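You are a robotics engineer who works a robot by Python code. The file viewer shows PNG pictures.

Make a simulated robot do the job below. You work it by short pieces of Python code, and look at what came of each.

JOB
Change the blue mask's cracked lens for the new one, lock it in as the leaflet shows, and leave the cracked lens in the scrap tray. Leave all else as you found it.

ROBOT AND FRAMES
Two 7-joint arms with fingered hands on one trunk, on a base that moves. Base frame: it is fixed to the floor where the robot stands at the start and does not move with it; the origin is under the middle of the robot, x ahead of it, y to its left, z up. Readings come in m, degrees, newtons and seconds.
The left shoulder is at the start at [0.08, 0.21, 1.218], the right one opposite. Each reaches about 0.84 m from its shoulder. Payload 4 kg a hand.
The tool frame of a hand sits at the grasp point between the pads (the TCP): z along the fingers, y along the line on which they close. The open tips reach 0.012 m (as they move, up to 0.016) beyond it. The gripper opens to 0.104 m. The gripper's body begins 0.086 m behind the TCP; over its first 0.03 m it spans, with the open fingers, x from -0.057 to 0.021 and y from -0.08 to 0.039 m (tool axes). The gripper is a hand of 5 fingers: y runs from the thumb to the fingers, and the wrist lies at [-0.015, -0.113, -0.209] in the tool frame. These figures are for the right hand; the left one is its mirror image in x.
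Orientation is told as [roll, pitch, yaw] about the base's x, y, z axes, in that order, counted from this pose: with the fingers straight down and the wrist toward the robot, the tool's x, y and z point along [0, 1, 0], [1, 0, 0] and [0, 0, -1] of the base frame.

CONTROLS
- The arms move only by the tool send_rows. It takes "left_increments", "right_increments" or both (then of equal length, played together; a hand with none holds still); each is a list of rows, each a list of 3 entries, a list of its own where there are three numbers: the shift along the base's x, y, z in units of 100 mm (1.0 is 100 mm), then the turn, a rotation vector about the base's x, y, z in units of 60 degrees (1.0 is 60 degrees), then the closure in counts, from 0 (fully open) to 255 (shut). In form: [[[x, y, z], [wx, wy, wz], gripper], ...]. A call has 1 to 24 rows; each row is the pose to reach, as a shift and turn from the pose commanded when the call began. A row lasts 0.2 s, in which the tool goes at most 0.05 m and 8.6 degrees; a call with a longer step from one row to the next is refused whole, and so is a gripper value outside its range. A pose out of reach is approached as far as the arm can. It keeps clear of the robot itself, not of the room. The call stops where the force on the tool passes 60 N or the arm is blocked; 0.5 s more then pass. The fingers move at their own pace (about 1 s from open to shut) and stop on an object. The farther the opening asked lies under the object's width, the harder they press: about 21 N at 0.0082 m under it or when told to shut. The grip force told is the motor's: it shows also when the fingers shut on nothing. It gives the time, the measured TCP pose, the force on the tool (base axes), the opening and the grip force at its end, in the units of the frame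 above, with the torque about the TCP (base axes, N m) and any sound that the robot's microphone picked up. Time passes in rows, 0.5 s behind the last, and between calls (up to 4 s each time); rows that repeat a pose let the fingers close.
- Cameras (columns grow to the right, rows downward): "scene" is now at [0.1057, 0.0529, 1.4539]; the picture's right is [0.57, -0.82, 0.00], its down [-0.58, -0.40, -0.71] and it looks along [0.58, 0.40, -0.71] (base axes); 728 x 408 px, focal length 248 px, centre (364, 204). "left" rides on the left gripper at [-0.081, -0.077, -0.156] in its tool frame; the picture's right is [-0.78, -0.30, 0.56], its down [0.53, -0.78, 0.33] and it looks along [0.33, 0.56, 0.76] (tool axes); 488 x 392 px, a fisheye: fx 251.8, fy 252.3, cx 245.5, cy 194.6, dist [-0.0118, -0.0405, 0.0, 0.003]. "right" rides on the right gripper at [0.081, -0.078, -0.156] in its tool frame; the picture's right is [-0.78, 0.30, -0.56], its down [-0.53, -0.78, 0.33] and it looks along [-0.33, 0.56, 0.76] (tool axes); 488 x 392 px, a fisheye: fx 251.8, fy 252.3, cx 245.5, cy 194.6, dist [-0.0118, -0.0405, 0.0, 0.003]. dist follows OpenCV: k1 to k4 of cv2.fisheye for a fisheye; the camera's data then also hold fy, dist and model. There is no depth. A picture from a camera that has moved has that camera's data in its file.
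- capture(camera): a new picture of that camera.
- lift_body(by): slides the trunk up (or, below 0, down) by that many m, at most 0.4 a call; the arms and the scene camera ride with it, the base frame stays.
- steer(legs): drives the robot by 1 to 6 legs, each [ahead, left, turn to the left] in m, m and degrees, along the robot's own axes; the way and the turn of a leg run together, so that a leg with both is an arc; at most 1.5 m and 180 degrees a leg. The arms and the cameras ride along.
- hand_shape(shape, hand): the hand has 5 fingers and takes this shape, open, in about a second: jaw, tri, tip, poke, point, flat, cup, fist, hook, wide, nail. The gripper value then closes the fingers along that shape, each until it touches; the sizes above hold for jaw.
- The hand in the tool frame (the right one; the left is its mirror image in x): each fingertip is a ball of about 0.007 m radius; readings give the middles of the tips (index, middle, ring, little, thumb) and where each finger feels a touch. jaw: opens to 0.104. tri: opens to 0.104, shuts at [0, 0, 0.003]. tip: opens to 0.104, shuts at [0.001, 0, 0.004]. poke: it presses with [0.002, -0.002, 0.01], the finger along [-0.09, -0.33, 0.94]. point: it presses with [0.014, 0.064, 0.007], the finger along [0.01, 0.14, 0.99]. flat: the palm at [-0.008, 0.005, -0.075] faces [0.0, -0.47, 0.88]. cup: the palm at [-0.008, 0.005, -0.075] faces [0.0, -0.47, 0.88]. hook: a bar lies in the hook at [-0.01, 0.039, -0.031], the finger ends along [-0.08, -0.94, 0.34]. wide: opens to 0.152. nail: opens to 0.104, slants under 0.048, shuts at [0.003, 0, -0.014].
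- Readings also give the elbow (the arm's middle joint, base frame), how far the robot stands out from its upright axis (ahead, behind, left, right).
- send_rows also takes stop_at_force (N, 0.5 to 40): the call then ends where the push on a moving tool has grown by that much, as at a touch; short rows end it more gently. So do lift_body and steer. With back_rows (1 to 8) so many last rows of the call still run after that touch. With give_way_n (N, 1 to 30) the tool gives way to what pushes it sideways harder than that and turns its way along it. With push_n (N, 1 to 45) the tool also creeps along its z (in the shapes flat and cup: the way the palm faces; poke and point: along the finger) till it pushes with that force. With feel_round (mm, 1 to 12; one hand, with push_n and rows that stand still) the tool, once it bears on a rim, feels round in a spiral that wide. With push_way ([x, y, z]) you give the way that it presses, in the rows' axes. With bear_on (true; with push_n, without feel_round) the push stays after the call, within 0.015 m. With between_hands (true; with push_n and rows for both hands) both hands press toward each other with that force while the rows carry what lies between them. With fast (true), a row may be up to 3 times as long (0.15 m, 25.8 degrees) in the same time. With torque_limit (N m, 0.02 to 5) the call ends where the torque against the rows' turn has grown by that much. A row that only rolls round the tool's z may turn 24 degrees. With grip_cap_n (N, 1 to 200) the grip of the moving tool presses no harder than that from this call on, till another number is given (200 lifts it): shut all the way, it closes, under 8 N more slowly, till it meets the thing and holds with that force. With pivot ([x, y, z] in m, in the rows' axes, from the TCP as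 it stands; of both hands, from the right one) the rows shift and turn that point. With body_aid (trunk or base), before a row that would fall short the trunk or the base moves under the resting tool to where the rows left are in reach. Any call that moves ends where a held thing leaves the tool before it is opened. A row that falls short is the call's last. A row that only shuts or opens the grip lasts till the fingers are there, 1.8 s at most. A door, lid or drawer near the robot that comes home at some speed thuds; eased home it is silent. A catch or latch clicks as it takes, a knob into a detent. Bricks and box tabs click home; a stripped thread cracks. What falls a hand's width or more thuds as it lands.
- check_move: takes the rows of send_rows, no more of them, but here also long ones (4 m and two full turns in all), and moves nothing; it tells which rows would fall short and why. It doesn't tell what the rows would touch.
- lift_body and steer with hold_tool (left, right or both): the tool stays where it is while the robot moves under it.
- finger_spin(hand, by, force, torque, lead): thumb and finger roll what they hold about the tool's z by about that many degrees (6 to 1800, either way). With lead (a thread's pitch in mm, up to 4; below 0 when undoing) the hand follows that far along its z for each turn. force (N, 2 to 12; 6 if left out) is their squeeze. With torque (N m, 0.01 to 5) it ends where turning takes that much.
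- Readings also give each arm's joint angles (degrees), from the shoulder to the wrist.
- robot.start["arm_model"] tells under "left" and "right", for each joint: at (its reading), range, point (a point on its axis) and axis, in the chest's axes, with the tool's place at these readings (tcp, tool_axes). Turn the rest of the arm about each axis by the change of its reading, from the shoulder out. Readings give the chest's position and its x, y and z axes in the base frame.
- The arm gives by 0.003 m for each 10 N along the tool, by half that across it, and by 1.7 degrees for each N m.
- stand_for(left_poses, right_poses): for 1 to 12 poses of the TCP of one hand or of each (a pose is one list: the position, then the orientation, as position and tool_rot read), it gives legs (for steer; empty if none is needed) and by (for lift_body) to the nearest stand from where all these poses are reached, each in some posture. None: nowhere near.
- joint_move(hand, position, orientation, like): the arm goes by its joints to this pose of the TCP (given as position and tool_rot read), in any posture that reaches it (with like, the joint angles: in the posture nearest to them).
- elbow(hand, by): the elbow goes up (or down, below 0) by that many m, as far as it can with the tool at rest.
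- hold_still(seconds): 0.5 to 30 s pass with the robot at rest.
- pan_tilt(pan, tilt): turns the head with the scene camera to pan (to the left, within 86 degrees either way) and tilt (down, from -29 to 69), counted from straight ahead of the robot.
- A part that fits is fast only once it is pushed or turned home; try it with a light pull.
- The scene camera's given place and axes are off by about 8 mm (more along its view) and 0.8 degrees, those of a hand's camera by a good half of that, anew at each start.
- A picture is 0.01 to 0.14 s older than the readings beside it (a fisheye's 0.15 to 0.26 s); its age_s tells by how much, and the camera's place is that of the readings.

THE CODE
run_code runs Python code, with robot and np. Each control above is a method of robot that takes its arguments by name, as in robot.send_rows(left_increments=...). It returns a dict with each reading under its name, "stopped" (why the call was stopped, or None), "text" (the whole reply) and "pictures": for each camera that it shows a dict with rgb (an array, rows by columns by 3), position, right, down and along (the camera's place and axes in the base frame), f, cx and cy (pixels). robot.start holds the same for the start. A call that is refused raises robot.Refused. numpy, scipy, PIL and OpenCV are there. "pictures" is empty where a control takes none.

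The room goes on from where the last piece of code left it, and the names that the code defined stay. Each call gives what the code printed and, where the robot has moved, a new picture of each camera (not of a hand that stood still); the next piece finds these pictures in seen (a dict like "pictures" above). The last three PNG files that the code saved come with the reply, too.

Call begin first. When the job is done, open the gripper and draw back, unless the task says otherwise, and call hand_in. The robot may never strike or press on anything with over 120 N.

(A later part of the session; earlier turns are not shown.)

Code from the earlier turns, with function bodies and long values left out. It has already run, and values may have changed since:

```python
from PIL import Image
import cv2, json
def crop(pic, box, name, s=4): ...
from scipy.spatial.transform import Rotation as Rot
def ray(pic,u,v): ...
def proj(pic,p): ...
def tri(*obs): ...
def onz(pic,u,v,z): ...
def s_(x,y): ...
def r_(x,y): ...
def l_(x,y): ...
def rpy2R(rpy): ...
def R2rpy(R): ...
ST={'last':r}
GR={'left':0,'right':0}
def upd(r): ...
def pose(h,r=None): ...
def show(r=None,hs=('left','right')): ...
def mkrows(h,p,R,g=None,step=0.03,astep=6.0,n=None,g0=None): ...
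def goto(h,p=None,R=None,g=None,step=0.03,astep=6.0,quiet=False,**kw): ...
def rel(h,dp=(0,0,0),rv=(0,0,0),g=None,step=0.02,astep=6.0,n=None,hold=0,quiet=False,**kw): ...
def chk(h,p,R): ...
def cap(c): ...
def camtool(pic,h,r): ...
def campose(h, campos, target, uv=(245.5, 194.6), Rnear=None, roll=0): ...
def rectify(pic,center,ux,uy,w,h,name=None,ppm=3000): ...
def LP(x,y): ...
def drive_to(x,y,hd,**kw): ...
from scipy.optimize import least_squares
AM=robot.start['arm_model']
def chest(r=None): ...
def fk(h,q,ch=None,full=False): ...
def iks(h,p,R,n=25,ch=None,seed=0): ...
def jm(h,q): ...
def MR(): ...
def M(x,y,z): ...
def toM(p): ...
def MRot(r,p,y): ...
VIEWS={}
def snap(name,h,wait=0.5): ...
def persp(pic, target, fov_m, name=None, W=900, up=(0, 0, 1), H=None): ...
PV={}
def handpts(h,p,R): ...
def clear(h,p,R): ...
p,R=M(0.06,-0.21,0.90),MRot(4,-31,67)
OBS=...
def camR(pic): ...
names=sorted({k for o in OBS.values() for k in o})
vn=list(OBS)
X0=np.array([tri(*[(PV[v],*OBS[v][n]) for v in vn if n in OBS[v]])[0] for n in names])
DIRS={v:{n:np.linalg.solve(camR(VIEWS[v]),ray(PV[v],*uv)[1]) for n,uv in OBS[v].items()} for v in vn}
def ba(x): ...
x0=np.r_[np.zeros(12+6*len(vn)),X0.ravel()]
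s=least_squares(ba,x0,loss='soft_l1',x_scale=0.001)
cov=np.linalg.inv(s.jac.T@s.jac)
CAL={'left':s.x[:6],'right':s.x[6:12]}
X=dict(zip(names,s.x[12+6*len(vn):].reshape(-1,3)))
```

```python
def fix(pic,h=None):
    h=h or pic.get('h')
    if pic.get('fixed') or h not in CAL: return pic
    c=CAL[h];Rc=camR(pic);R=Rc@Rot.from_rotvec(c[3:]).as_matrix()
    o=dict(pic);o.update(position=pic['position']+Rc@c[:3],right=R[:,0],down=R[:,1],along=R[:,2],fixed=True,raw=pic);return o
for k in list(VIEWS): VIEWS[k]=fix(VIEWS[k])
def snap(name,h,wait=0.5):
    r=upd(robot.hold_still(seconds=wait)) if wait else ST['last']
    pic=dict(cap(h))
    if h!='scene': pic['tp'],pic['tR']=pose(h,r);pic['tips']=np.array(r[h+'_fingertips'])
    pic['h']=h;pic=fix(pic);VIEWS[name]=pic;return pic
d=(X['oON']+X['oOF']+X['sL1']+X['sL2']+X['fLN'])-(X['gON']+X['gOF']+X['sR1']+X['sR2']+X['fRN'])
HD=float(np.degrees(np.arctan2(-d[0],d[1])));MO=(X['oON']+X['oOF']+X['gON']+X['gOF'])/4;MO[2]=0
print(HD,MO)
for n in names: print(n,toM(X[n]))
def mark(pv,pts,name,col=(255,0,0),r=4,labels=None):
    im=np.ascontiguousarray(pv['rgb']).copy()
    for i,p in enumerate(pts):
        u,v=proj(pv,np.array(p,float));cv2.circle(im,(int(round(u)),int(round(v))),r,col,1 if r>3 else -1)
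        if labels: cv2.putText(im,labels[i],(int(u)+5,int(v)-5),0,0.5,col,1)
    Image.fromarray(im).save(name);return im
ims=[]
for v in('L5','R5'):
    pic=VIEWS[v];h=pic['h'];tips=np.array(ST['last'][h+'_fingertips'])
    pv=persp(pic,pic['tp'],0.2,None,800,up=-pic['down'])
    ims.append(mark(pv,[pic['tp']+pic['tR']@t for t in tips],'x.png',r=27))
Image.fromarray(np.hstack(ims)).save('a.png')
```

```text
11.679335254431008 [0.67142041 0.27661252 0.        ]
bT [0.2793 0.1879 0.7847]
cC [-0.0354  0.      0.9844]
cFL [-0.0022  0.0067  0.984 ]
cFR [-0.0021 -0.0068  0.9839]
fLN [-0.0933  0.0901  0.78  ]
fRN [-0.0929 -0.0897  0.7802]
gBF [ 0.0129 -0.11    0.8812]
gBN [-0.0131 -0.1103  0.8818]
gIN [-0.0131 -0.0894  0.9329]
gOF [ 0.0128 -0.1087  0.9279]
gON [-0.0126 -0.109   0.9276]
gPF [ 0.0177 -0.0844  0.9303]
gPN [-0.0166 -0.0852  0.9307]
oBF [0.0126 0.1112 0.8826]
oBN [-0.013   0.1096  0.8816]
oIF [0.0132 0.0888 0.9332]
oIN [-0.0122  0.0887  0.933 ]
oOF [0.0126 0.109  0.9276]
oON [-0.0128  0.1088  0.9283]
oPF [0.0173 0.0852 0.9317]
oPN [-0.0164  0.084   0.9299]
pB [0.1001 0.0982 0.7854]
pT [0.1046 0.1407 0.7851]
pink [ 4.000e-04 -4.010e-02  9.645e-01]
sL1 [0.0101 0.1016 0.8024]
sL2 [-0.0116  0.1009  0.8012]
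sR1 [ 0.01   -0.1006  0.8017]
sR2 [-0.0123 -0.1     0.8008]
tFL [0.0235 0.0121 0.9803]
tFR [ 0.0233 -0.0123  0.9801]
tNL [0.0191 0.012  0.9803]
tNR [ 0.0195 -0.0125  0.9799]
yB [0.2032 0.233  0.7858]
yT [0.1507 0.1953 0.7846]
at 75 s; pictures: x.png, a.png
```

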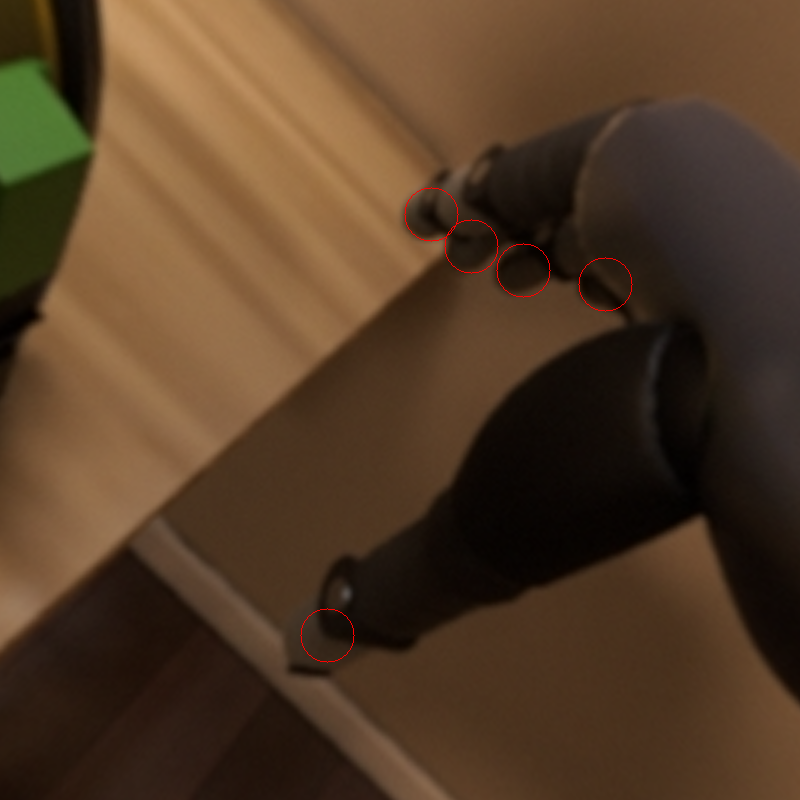

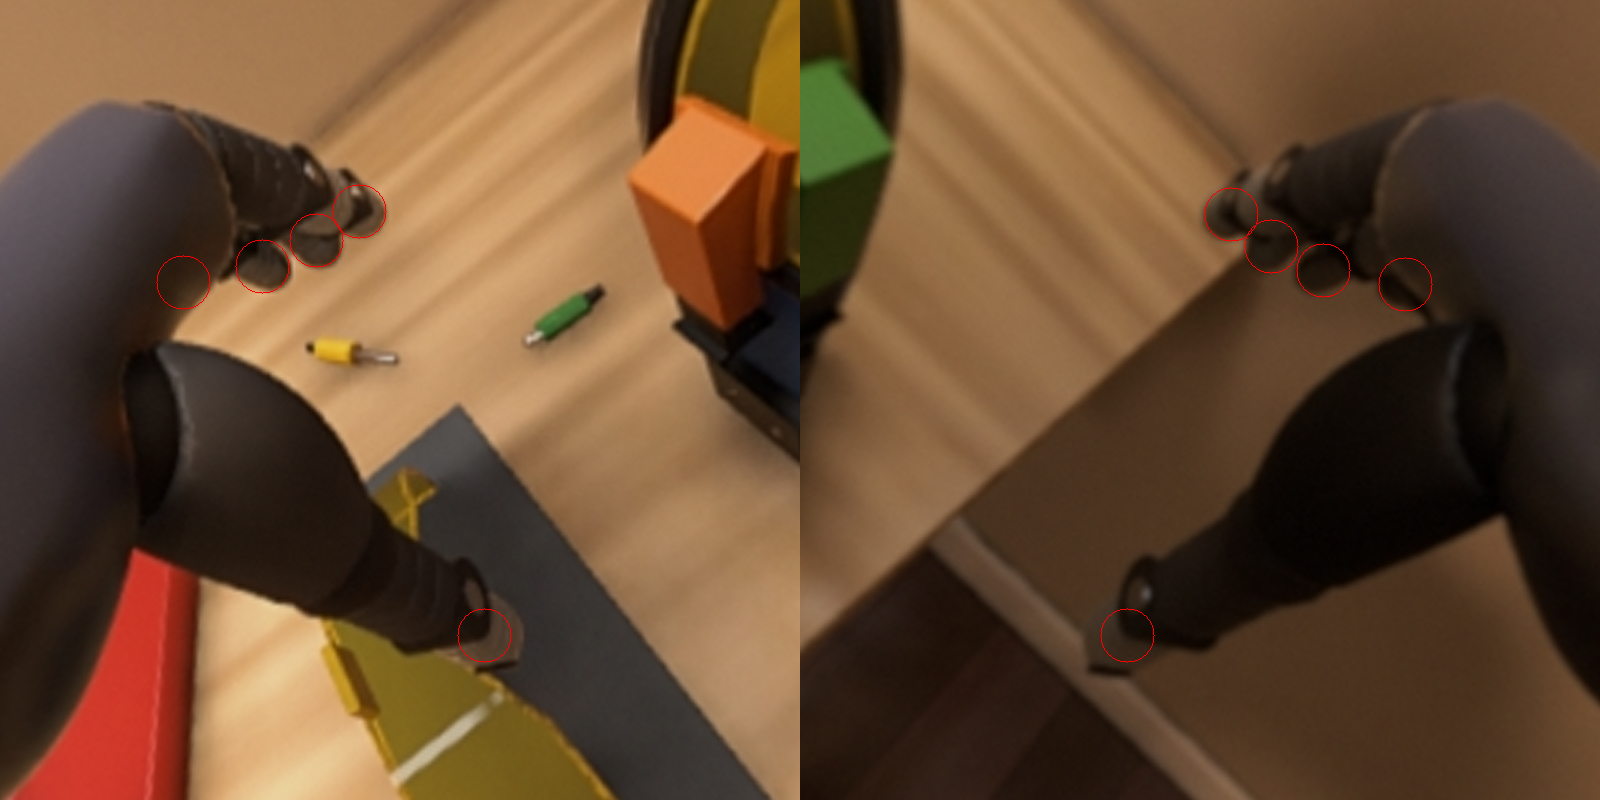

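```python
goto('right',M(-0.03,-0.24,1.02),MRot(0,-10,20))
for shp in('tri','tip','nail'):
    r=upd(robot.hand_shape(shape=shp,hand='right'));GR['right']=0
    ims=[]
    for g in(0,140,190,235):
        r=rel('right',g=g,quiet=True)
        print(shp,g,r['right_opening'],r['right_fingertips'])
        if g in(140,235):
            pic=snap('tmp','right');ims.append(persp(pic,pic['tp'],0.2,None,600,up=-pic['down'])['rgb'])
    Image.fromarray(np.hstack(ims)).save(shp+'.png')
    rel('right',g=0,quiet=True)
```

```text
t 76.2 stopped: None base [0.1695, 0.2118, 15.0] trunk [-0.672, 0.168]
  right [0.691, 0.0362, 1.0196] [-0.2, -10.0, 31.5] F [-0.6, 0.3, -0.6] T [0.0, 0.0, 0.0] open 0.1035 gf 0.1 J [-3.1, 19.4, 40.6, 113.8, 25.0, -98.4, -45.3]
   + right joints allow a turn about the tool's z of [250.0, -190.0]
tri 0 0.1022 [[0.008, 0.0584, 0.0031], [-0.0093, 0.0589, 0.0044], [-0.0246, -0.0073, -0.0548], [-0.0353, -0.0088, -0.0611], [0.0004, -0.0595, 0.0024]]
tri 140 0.0456 [[0.0092, 0.0304, 0.0035], [-0.0091, 0.03, 0.0041], [-0.0246, -0.0073, -0.0548], [-0.0362, -0.0087, -0.062], [-0.0005, -0.0296, 0.0037]]
tri 190 0.0262 [[0.0085, 0.0207, 0.0046], [-0.0089, 0.0208, 0.0039], [-0.0246, -0.0073, -0.0548], [-0.0361, -0.0083, -0.0627], [0.0002, -0.0213, 0.003]]
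tri 235 0.0089 [[0.008, 0.0096, 0.0046], [-0.0091, 0.0109, 0.0042], [-0.0247, -0.0085, -0.0551], [-0.0373, -0.0081, -0.0628], [0.0001, -0.0109, 0.0015]]
tip 0 0.0929 [[0.0011, 0.055, 0.0037], [-0.0082, -0.0033, -0.0474], [-0.0249, -0.0066, -0.055], [-0.0373, -0.0084, -0.0611], [0.0004, -0.0587, 0.0013]]
tip 140 0.0462 [[-0.0003, 0.0291, 0.0039], [-0.0082, -0.0033, -0.0474], [-0.0249, -0.0066, -0.055], [-0.0364, -0.0076, -0.0613], [0.0006, -0.0314, 0.0028]]
tip 190 0.0247 [[0.0004, 0.021, 0.0038], [-0.0087, -0.0043, -0.0467], [-0.0249, -0.0066, -0.055], [-0.0364, -0.0076, -0.0613], [0.0, -0.0206, 0.0033]]
tip 235 0.0075 [[0.0013, 0.0089, 0.0034], [-0.0087, -0.0043, -0.0467], [-0.0249, -0.0066, -0.055], [-0.0364, -0.0076, -0.0613], [-0.0002, -0.0114, 0.0026]]
nail 0 0.1013 [[-0.0002, 0.0556, 0.0033], [-0.0087, -0.0043, -0.0467], [-0.0249, -0.0066, -0.055], [-0.0364, -0.0076, -0.0613], [-0.0002, -0.0604, 0.0024]]
nail 140 0.0461 [[0.0015, 0.0296, -0.0144], [-0.0087, -0.0044, -0.0484], [-0.0251, -0.0076, -0.0558], [-0.0364, -0.0076, -0.0613], [0.0012, -0.03, -0.0154]]
nail 190 0.0255 [[0.0019, 0.0195, -0.014], [-0.0096, -0.0044, -0.0479], [-0.0251, -0.0076, -0.0558], [-0.0364, -0.0076, -0.0613], [0.0021, -0.0193, -0.0161]]
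nail 235 0.0083 [[0.0031, 0.0094, -0.0141], [-0.0096, -0.0044, -0.0479], [-0.0251, -0.0076, -0.0558], [-0.0368, -0.0084, -0.0618], [0.0017, -0.012, -0.0149]]
at 108 s; pictures: scene, right, tri.png, tip.png, nail.png
```

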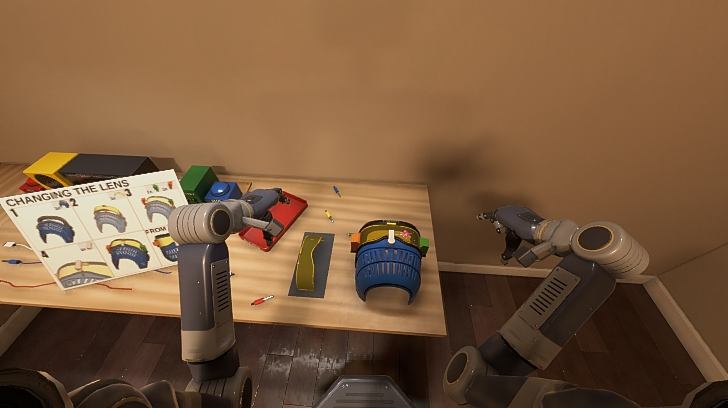

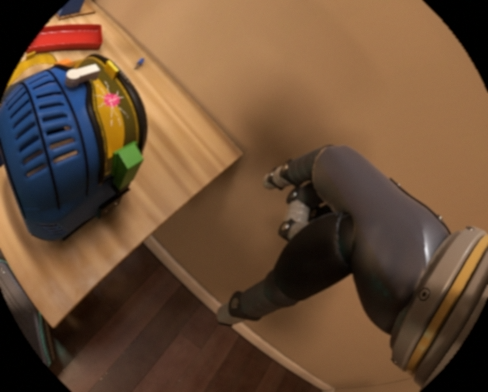

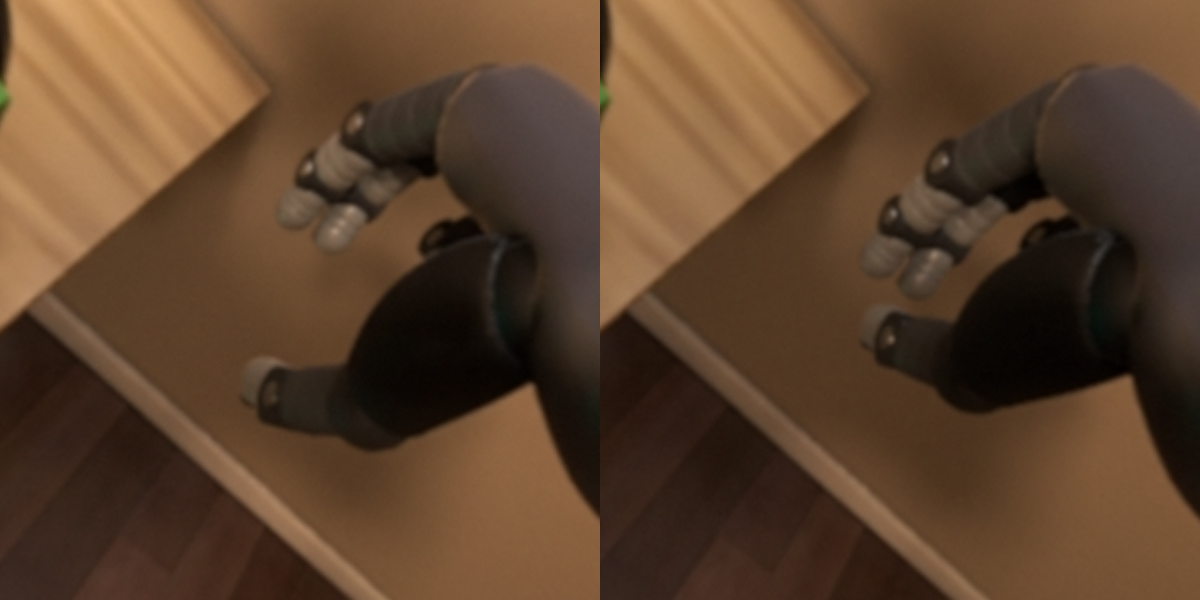

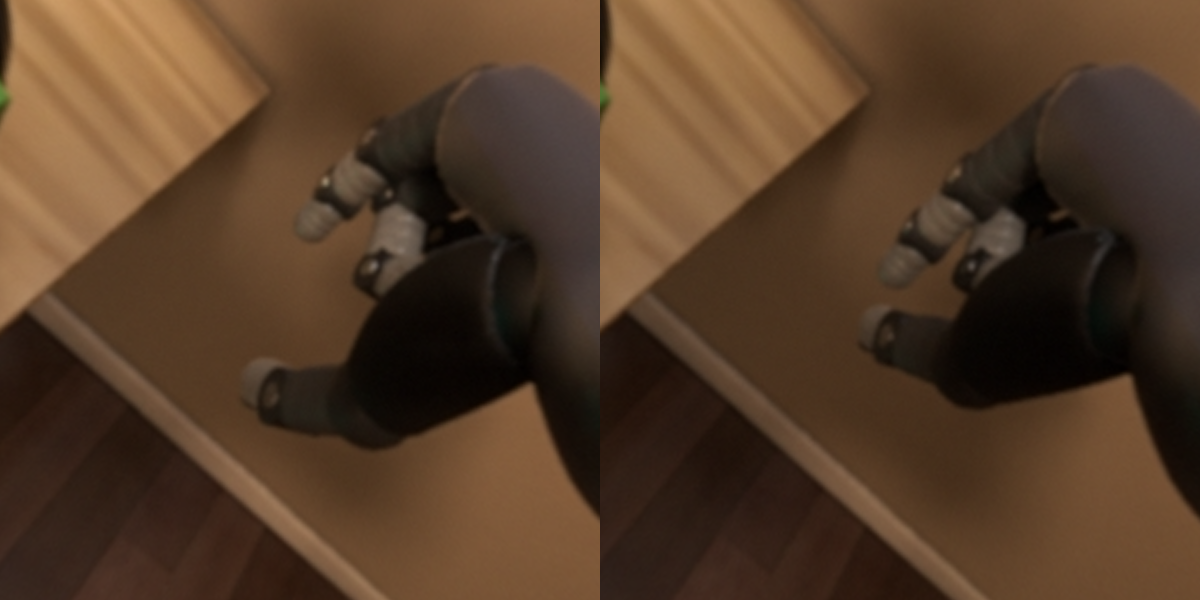

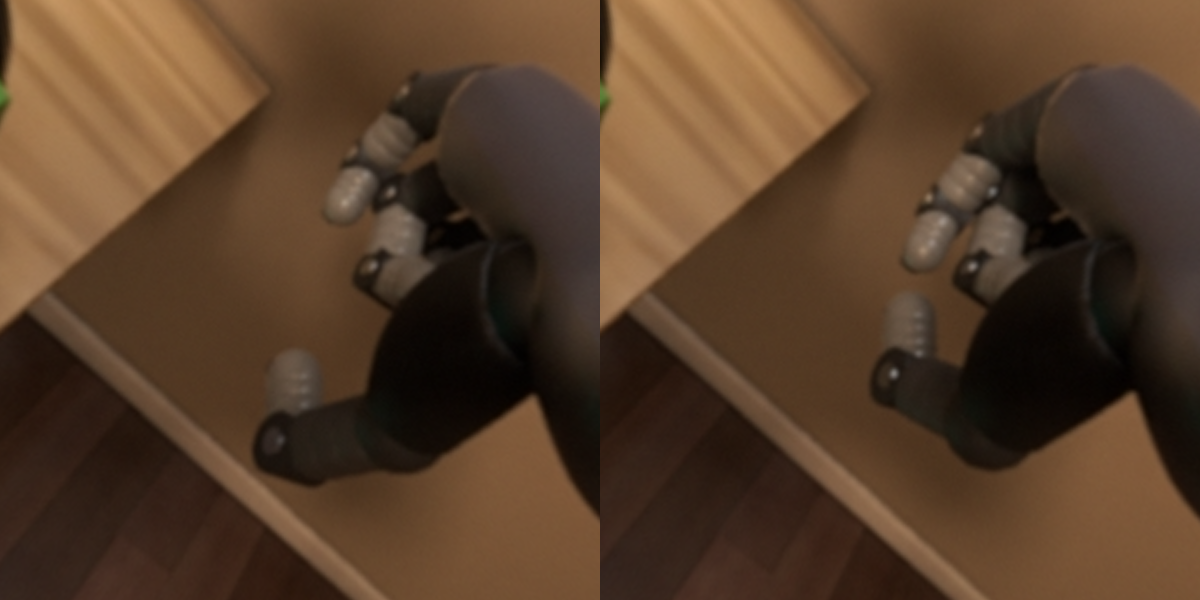

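```python
r=upd(robot.hand_shape(shape='tri',hand='right'));GR['right']=0
r=upd(robot.hand_shape(shape='tri',hand='left'));GR['left']=0
def ik1(h,p,R,q0=None,ch=None,w=0.1):
    m=AM[h];lo,hi=np.array(m['range']).T;mid=(lo+hi)/2;half=(hi-lo)/2
    q0=np.clip(np.array(q0 if q0 is not None else ST['last'][h+'_joint angles'],float),lo+1,hi-1)
    def f(q):
        a,b=fk(h,q,ch);return np.r_[(a-p)*100,Rot.from_matrix(b@R.T).as_rotvec()*20,w*((q-mid)/half)**3]
    s=least_squares(f,q0,bounds=(lo,hi),max_nfev=80);q=s.x
    return 'err %.2f margin %.0f'%(np.linalg.norm(s.fun[:6]),np.min(np.minimum(q-lo,hi-q))),q.round(0).tolist(),fk(h,q,ch,True)[2][3].round(2).tolist()
for dz in(-0.05,0,0.08,0.15):
    cp,cR=chest();ch=(cp+[0,0,dz],cR);print(dz)
    print(' R clip',ik1('right',M(-0.025,0,0.98),MRot(0,0,90),[7,54,21,55,21,-107,-77],ch))
    print(' R clip hi',ik1('right',M(-0.025,0,1.03),MRot(0,0,90),[7,54,21,55,21,-107,-77],ch))
    print(' L clip',ik1('left',M(-0.025,0,0.98),MRot(0,0,-90),[12,50,-22,62,50,-90,-49],ch))
    print(' R key',ik1('right',M(0,-0.1,0.91),MRot(60,0,0),None,ch))
    print(' L key',ik1('left',M(0,0.1,0.91),MRot(-60,0,0),None,ch))
```

```text
-0.05
 R clip ('err 0.01 margin 22', [27.0, 50.0, -51.0, 87.0, 70.0, -93.0, -47.0], [0.52, -0.04, 1.04])
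 R clip hi ('err 0.00 margin 27', [31.0, 63.0, -59.0, 88.0, 83.0, -88.0, -40.0], [0.55, -0.07, 1.1])
 L clip ('err 0.00 margin 36', [12.0, 61.0, -61.0, 76.0, 78.0, -79.0, -42.0], [0.42, 0.56, 1.09])
 R key ('err 0.00 margin 41', [31.0, 9.0, -7.0, 88.0, 64.0, -74.0, -4.0], [0.33, 0.02, 0.95])
 L key ('err 0.00 margin 57', [32.0, 11.0, -33.0, 87.0, 63.0, -58.0, 5.0], [0.21, 0.47, 0.95])
0
 R clip ('err 0.00 margin 21', [21.0, 39.0, -40.0, 84.0, 59.0, -94.0, -56.0], [0.48, -0.01, 1.05])
 R clip hi ('err 0.01 margin 22', [27.0, 50.0, -51.0, 87.0, 70.0, -93.0, -47.0], [0.52, -0.04, 1.09])
 L clip ('err 0.00 margin 38', [11.0, 54.0, -60.0, 73.0, 72.0, -77.0, -47.0], [0.4, 0.55, 1.11])
 R key ('err 0.00 margin 43', [19.0, 8.0, 6.0, 80.0, 65.0, -72.0, -14.0], [0.32, 0.03, 1.0])
 L key ('err 0.00 margin 61', [30.0, 9.0, -31.0, 79.0, 68.0, -54.0, -5.0], [0.21, 0.46, 1.0])
0.08
 R clip ('err 0.00 margin 27', [18.0, 31.0, -36.0, 76.0, 52.0, -88.0, -67.0], [0.44, 0.01, 1.11])
 R clip hi ('err 0.00 margin 27', [26.0, 39.0, -49.0, 82.0, 62.0, -88.0, -57.0], [0.47, -0.02, 1.13])
 L clip ('err 0.00 margin 43', [8.0, 44.0, -55.0, 65.0, 65.0, -72.0, -57.0], [0.37, 0.52, 1.15])
 R key ('err 0.00 margin 48', [16.0, 9.0, 10.0, 62.0, 70.0, -67.0, -30.0], [0.33, 0.03, 1.08])
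 L key ('err 0.00 margin 59', [7.0, 10.0, -4.0, 61.0, 75.0, -52.0, -25.0], [0.23, 0.45, 1.08])
0.15
 R clip ('err 0.00 margin 34', [11.0, 26.0, -25.0, 66.0, 46.0, -81.0, -78.0], [0.42, 0.03, 1.17])
 R clip hi ('err 0.00 margin 31', [21.0, 30.0, -40.0, 74.0, 53.0, -84.0, -68.0], [0.44, -0.0, 1.18])
 L clip ('err 0.00 margin 49', [2.0, 39.0, -47.0, 55.0, 61.0, -66.0, -67.0], [0.36, 0.5, 1.2])
 R key ('err 0.00 margin 39', [10.0, 16.0, 25.0, 41.0, 69.0, -65.0, -47.0], [0.37, 0.04, 1.15])
 L key ('err 0.00 margin 38', [-2.0, 16.0, 10.0, 40.0, 83.0, -51.0, -45.0], [0.26, 0.44, 1.15])
at 111 s; pictures: scene
```

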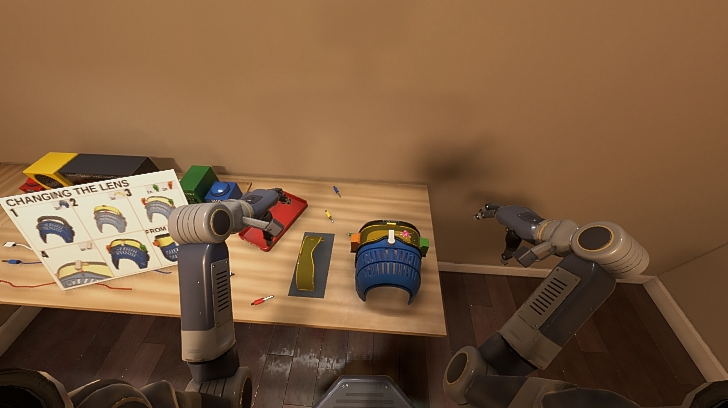

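```python
goto('left',M(-0.03,0.16,1.05),MRot(0,0,-45),g=150)
goto('left',M(-0.027,0.0,1.025),MRot(0,0,-90))
print(ST['last']['left_elbow'])
pic=snap('c1','left');print(toM(pic['tp']))
pv=persp(pic,M(-0.02,0,0.985),0.14,'a.png',1000)
mark(pv,[X[n] for n in('cC','cFL','cFR','tFL','tFR','tNL','tNR','pink')],'a.png');
```

```text
t 115.3 stopped: None base [0.1695, 0.2118, 15.0] trunk [-0.672, 0.168]
  left [0.611, 0.4273, 1.0503] [0.1, -0.3, -33.4] F [-0.9, -0.1, 0.2] T [0.02, -0.02, -0.01] open 0.0437 gf 0.1 J [16.3, 33.7, -24.5, 104.5, 36.7, -100.2, -21.7]
   + left joints allow a turn about the tool's z of [170.0, -230.0]
t 117.7 stopped: None base [0.1695, 0.2118, 15.0] trunk [-0.672, 0.168]
  left [0.6443, 0.2718, 1.0243] [-0.4, 0.3, -78.2] F [-0.5, 0.4, -0.1] T [0.0, 0.01, 0.03] open 0.0437 gf 0.0 J [-1.8, 47.8, -31.9, 76.6, 56.0, -93.9, -47.4]
   + left joints allow a turn about the tool's z of [90.0, -220.0]
[0.3969, 0.4906, 1.0824]
[-2.6300e-02  5.0000e-04  1.0249e+00]
at 119 s; pictures: scene, left, a.png
```

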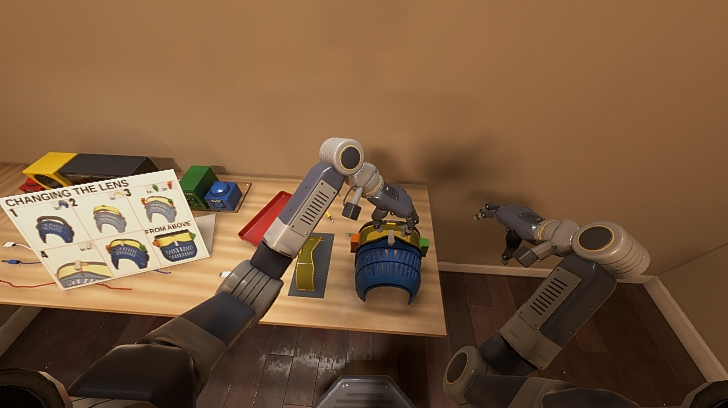

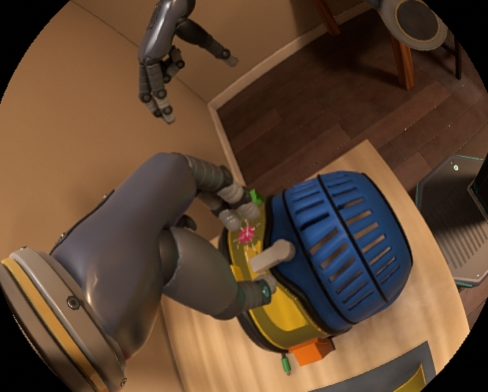

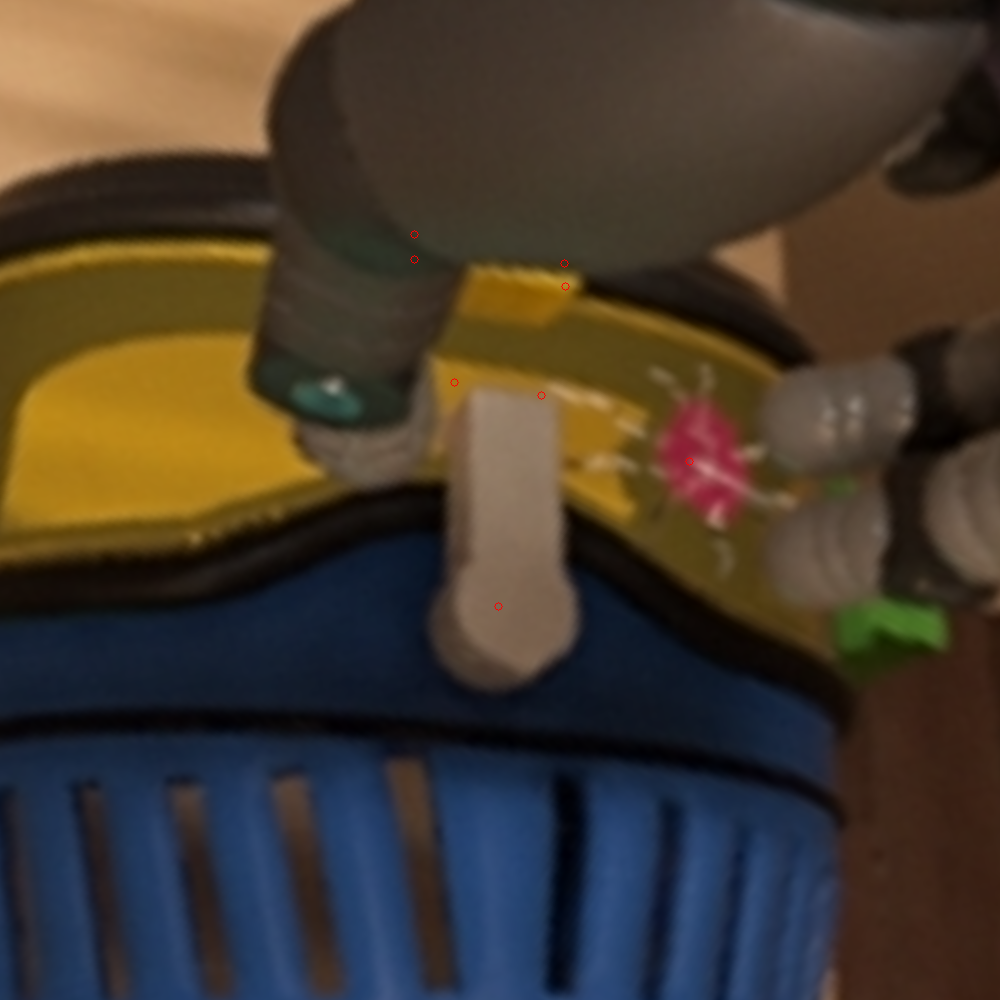

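```python
PV['c1']=persp(VIEWS['c1'],M(-0.02,0.03,0.95),0.30,'a.png',1200)
goto('left',M(-0.01,0.06,1.05),MRot(0,0,-45),quiet=True)
goto('left',M(-0.05,0.07,1.04),MRot(0,0,50));snap('c2','left')
PV['c2']=persp(VIEWS['c2'],M(-0.0,0.0,0.95),0.30,'b.png',1200)
goto('left',M(0.07,0.03,1.03),MRot(15,10,0));snap('c3','left')
PV['c3']=persp(VIEWS['c3'],M(-0.0,0.0,0.95),0.30,'c.png',1200)
```

```text
t 127.9 stopped: None base [0.1695, 0.2118, 15.0] trunk [-0.672, 0.168]
  left [0.6078, 0.3358, 1.0431] [0.4, 0.4, 61.4] F [-0.1, 0.9, -1.4] T [0.0, 0.01, -0.02] open 0.0437 gf 0.0 J [-53.6, 39.5, 14.2, 90.1, -52.4, -115.7, 59.2]
   + left joints allow a turn about the tool's z of [270.0, -120.0]
t 133.6 stopped: None base [0.1695, 0.2118, 15.0] trunk [-0.672, 0.168]
  left [0.7324, 0.3199, 1.0286] [15.1, 9.6, 11.7] F [0.0, 0.5, 0.1] T [0.0, -0.04, 0.0] open 0.0437 gf 0.0 J [-43.8, 55.8, 18.5, 60.5, -38.6, -91.8, 11.8]
   + left joints allow a turn about the tool's z of [100.0, -60.0]
at 135 s; pictures: scene, left, a.png, b.png, c.png
```

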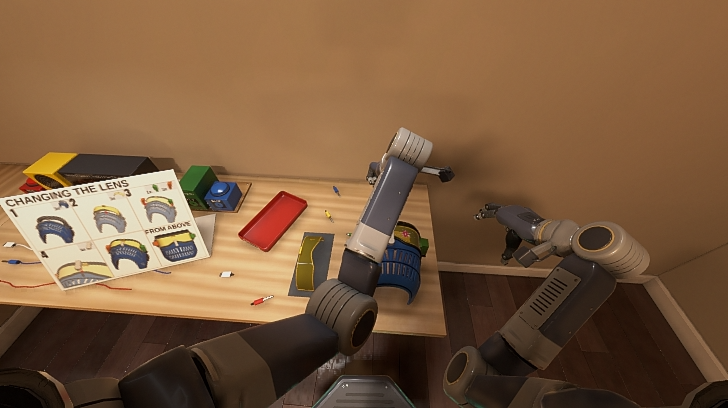

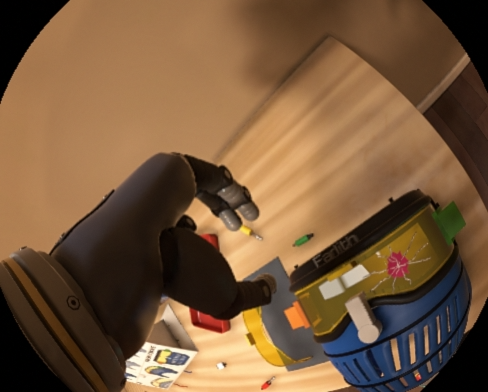

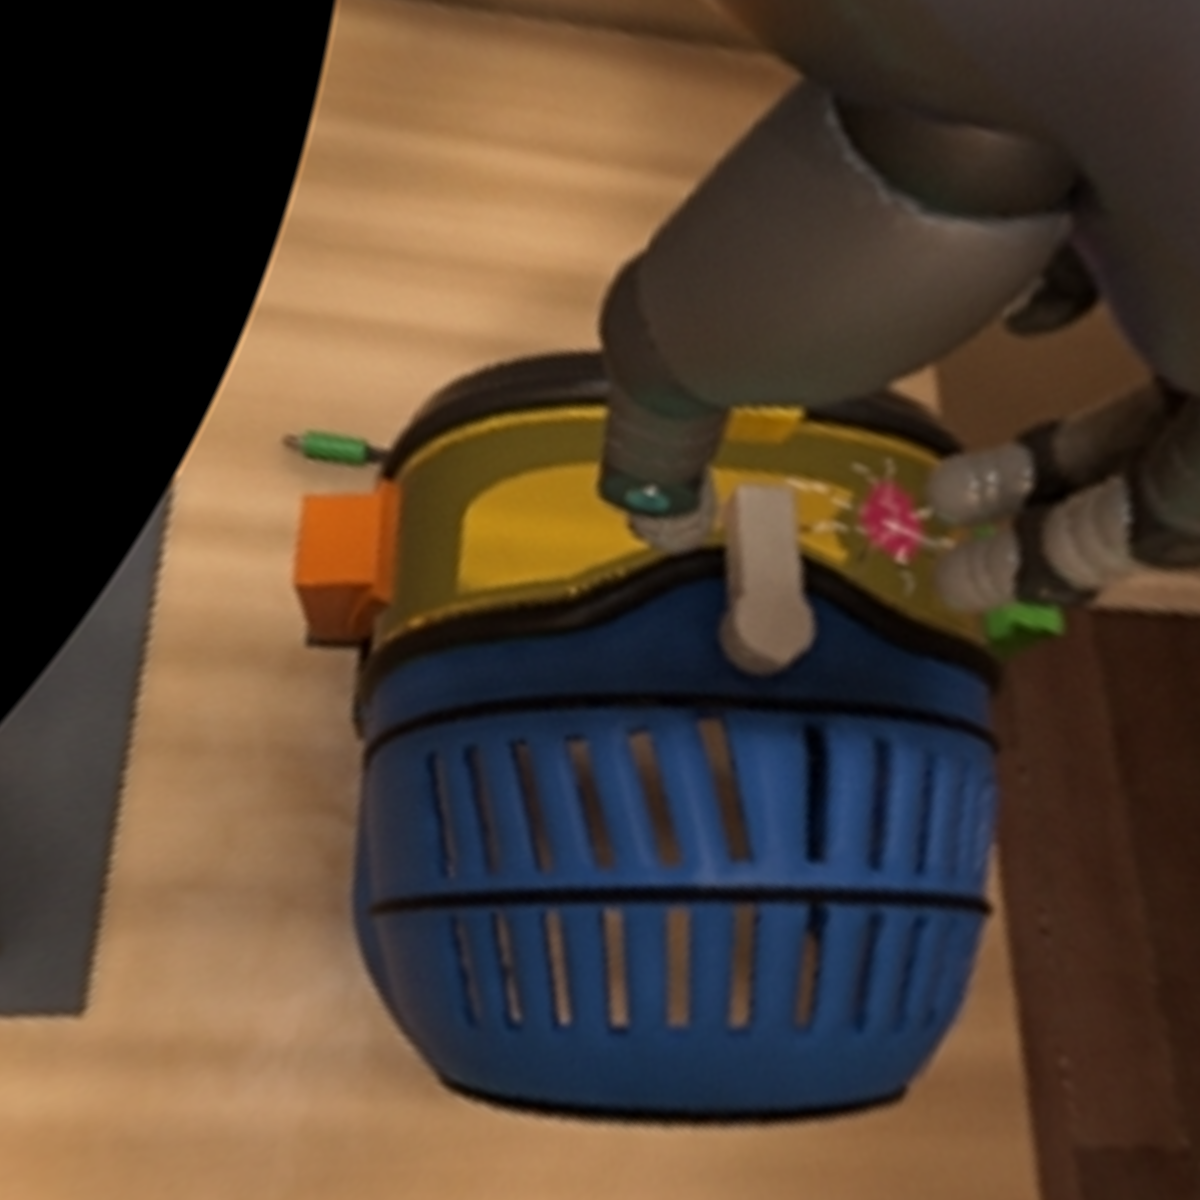

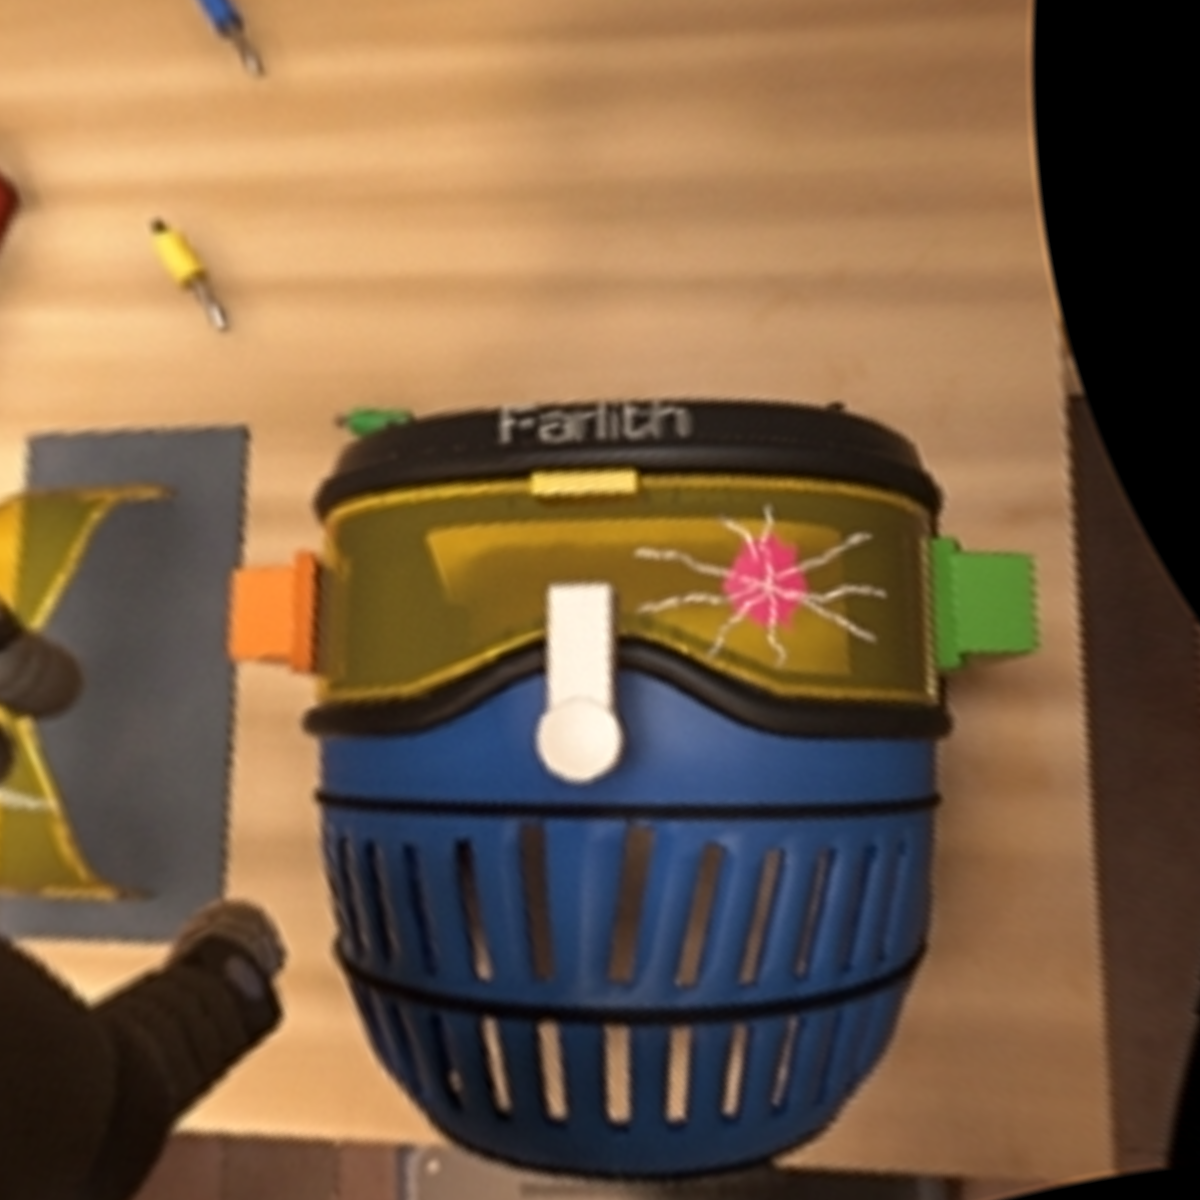

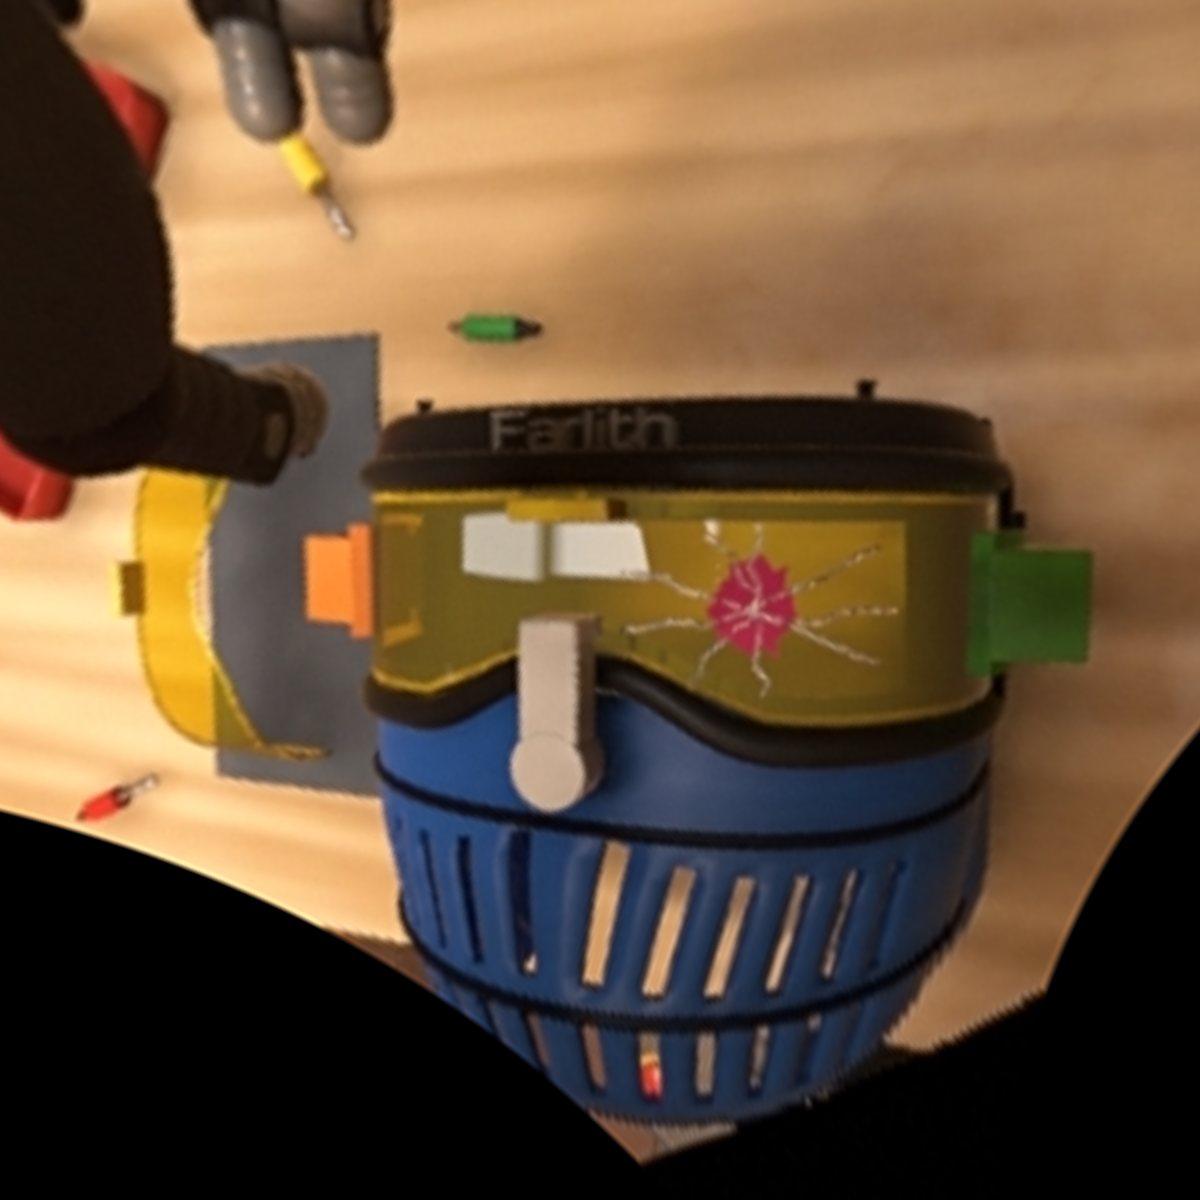

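```python
OBS['c1']=dict(oOF=(303,497),oON=(295,585),oBN=(306,637),cFL=(742,487),cFR=(793,489),cC=(774,620),pink=(893,521),gON=(1063,632),pT=(284,442),tNR=(805,416))
OBS['c2']=dict(oOF=(234,570),oON=(230,660),cFL=(551,585),cFR=(611,585),cC=(579,740),tFL=(532,475),tNL=(532,494),tFR=(636,471),tNR=(636,491),pink=(768,585),gOF=(1033,554),gON=(1036,652),gPF=(936,538),gPN=(936,671),yB=(157,222),yT=(224,328),bT=(260,73),pT=(337,420))
OBS['c3']=dict(oOF=(305,536),oON=(307,620),cFL=(518,620),cFR=(577,620),cC=(548,772),pink=(755,608),gOF=(1092,550),gON=(1087,661),gPF=(972,531),gPN=(968,675),yT=(349,238),pT=(450,327),pB=(541,328),tFL=(507,497),tNL=(507,518))
def runba(sp=0.0007,sa=0.002):
    global X,CAL
    names=sorted({k for o in OBS.values() for k in o});vn=list(OBS)
    X0=np.array([X[n] if n in X else tri(*[(PV[v],*OBS[v][n]) for v in vn if n in OBS[v]])[0] for n in names])
    DIRS={v:{n:np.linalg.solve(camR(PV[v]['src']),ray(PV[v],*uv)[1]) for n,uv in OBS[v].items()} for v in vn}
    def ba(x):
        cal={'left':x[:6],'right':x[6:12]};dv=x[12:12+6*len(vn)].reshape(-1,6);XX=x[12+6*len(vn):].reshape(-1,3)
        res=[x[[0,1,2,6,7,8]]/0.005,x[[3,4,5,9,10,11]]/0.008,dv[:,:3].ravel()/sp,dv[:,3:].ravel()/sa]
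        for i,v in enumerate(vn):
            pic=VIEWS[v]['raw'];c=cal[VIEWS[v]['h']];Rc=camR(pic)
            pos=pic['position']+Rc@c[:3]+dv[i,:3];R=Rot.from_rotvec(dv[i,3:]).as_matrix()@Rc@Rot.from_rotvec(c[3:]).as_matrix()
            idx=[names.index(n) for n in DIRS[v]];D=np.array(list(DIRS[v].values()))
            q=(XX[idx]-pos)@R;q/=np.linalg.norm(q,axis=1)[:,None]
            res.append(((q-D/np.linalg.norm(D,axis=1)[:,None])/0.002).ravel())
        return np.concatenate(res)
    x0=np.r_[CAL['left'],CAL['right'],np.zeros(6*len(vn)),X0.ravel()]
    s=least_squares(ba,x0,loss='soft_l1',x_scale=0.001)
    cov=np.linalg.inv(s.jac.T@s.jac)
    CAL={'left':s.x[:6],'right':s.x[6:12]}
    print('rms',np.sqrt(np.mean(s.fun**2)),'cal',(s.x[:12]*1000).round(1),(np.sqrt(np.diag(cov))[:12]*1000).round(1))
    for v,d in zip(vn,(s.x[12:12+6*len(vn)].reshape(-1,6)*1000).round(1)): print(v,d)
    X=dict(zip(names,s.x[12+6*len(vn):].reshape(-1,3)))
    for k in list(VIEWS):
        if 'raw' in VIEWS[k]: VIEWS[k]=fix(VIEWS[k]['raw'])
    for n in names: print(n,toM(X[n]))
np.set_printoptions(suppress=True,linewidth=160)
runba()
```

```text
rms 0.5889501705649717 cal [-3.1 -3.4  6.4  1.6  6.8 -4.4 -8.2  2.5  2.3 -3.9 -0.5  8.4] [1.3 0.9 1.8 2.3 2.3 2.3 1.6 1.1 1.9 3.2 2.6 2.7]
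L1 [ 0.  -0.2 -0.2 -0.5  1.6 -0.1]
L2 [ 0.4  0.1  0.1 -0.4 -0.2 -0.5]
L3 [-0.3 -0.   0.   0.3 -0.4 -0.3]
L5 [ 0.5 -0.   0.5  1.1 -0.3 -1. ]
L4 [-0.4 -0.1  2.6 -1.4 -0.2 -0.4]
R1 [ 0.5 -0.5  0.6 -0.3 -0.9 -0.6]
R2 [ 0.2  0.3 -0.9 -0.  -1.4  2.3]
R3 [-0.3 -0.4 -0.2 -1.4  0.7  0.9]
R5 [ 0.4  0.1 -0.1 -0.1 -0.2 -0.7]
R4 [-0.4 -0.6  0.2 -0.4  1.2 -1.2]
c1 [-0.1  0.7 -0.5  0.   0.1  0.8]
c2 [-0.3  0.1 -0.1  0.2 -0.2  1.6]
c3 [-0.1  0.8 -0.4 -0.  -0.1  0.8]
bT [0.2797 0.1874 0.7832]
cC [-0.0356 -0.0006  0.9837]
cFL [-0.0023  0.0061  0.9834]
cFR [-0.0021 -0.0074  0.9833]
fLN [-0.094   0.0898  0.7787]
fRN [-0.0933 -0.0908  0.7795]
gBF [ 0.0127 -0.1112  0.8806]
gBN [-0.0133 -0.1115  0.8812]
gIN [-0.0133 -0.0904  0.9323]
gOF [ 0.0127 -0.11    0.9275]
gON [-0.0128 -0.1102  0.9271]
gPF [ 0.0173 -0.0856  0.93  ]
gPN [-0.0169 -0.0856  0.9295]
oBF [0.0124 0.1113 0.8815]
oBN [-0.0133  0.1099  0.8807]
oIF [0.0131 0.0888 0.9321]
oIN [-0.0124  0.0887  0.932 ]
oOF [0.0125 0.1091 0.9265]
oON [-0.0131  0.1089  0.9273]
oPF [0.0172 0.0852 0.9306]
oPN [-0.0167  0.084   0.9289]
pB [0.1009 0.0975 0.7828]
pT [0.1045 0.141  0.7839]
pink [ 0.0003 -0.0412  0.9639]
sL1 [0.0098 0.1015 0.801 ]
sL2 [-0.012   0.1007  0.7999]
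sR1 [ 0.0097 -0.1018  0.801 ]
sR2 [-0.0127 -0.1011  0.8001]
tFL [0.0238 0.0114 0.9794]
tFR [ 0.0235 -0.0129  0.9795]
tNL [0.0193 0.0113 0.9795]
tNR [ 0.0195 -0.013   0.9793]
yB [0.2043 0.2333 0.784 ]
yT [0.1512 0.1964 0.7826]
at 135 s; pictures: none, as the robot has not moved
```

```python
MO=M(0,-0.0006,0);TZ=0.779
goto('left',M(-0.01,0.05,1.045),MRot(0,0,-45),quiet=True)
goto('left',M(-0.027,0.0,1.02),MRot(0,0,-90),g=165)
goto('left',M(-0.027,0.0,1.0),MRot(0,0,-90),quiet=True)
goto('left',M(-0.027,0.0,0.983),MRot(0,0,-90),step=0.004,stop_at_force=2.5)
def tipsM(h,r=None):
    r=r or ST['last'];p,R=pose(h,r);return toM(p+np.array(r[h+'_fingertips'])@R.T)
print(tipsM('left')[[0,1,4]])
pic=snap('c4','left');print(toM(pic['tp']))
pv=persp(pic,M(-0.02,0,0.98),0.10,'a.png',1000)
mark(pv,[X[n] for n in('cC','cFL','cFR','tFL','tFR','tNL','tNR','pink')],'a.png');
```

```text
t 141.7 stopped: None base [0.1695, 0.2118, 15.0] trunk [-0.672, 0.168]
  left [0.6462, 0.27, 1.0229] [-0.2, 0.2, -78.1] F [1.0, -0.4, -0.7] T [0.0, -0.01, 0.01] open 0.0337 gf 0.1 J [-36.2, 46.1, 24.5, 76.0, 19.4, -108.6, -67.9]
   + left joints allow a turn about the tool's z of [80.0, -210.0]
t 144.7 stopped: stopped in row 5 (left hand): the force on the tool changed by as much as was asked; the commanded pose now lies on the row's line, as far along as the tool got base [0.1695, 0.2118, 15.0] trunk [-0.672, 0.168]
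  left [0.6457, 0.2702, 0.9854] [0.1, -0.2, -78.3] F [0.0, 0.0, 0.6] T [0.03, 0.01, -0.04] open 0.0338 gf 0.1 J [-36.1, 42.3, 24.6, 74.2, 20.4, -103.6, -70.5]
   + left joints allow a turn about the tool's z of [90.0, -220.0]
   + stopped in row 5 (left hand) the force on the tool changed by as much as was asked; the commanded pose now lies on the row's line, as far along as the tool got
[[-0.036  -0.0266  0.9796]
 [-0.0168 -0.0262  0.9805]
 [-0.0259  0.0259  0.9824]]
[-0.0267 -0.0005  0.9855]
at 146 s; pictures: scene, left, a.png
```

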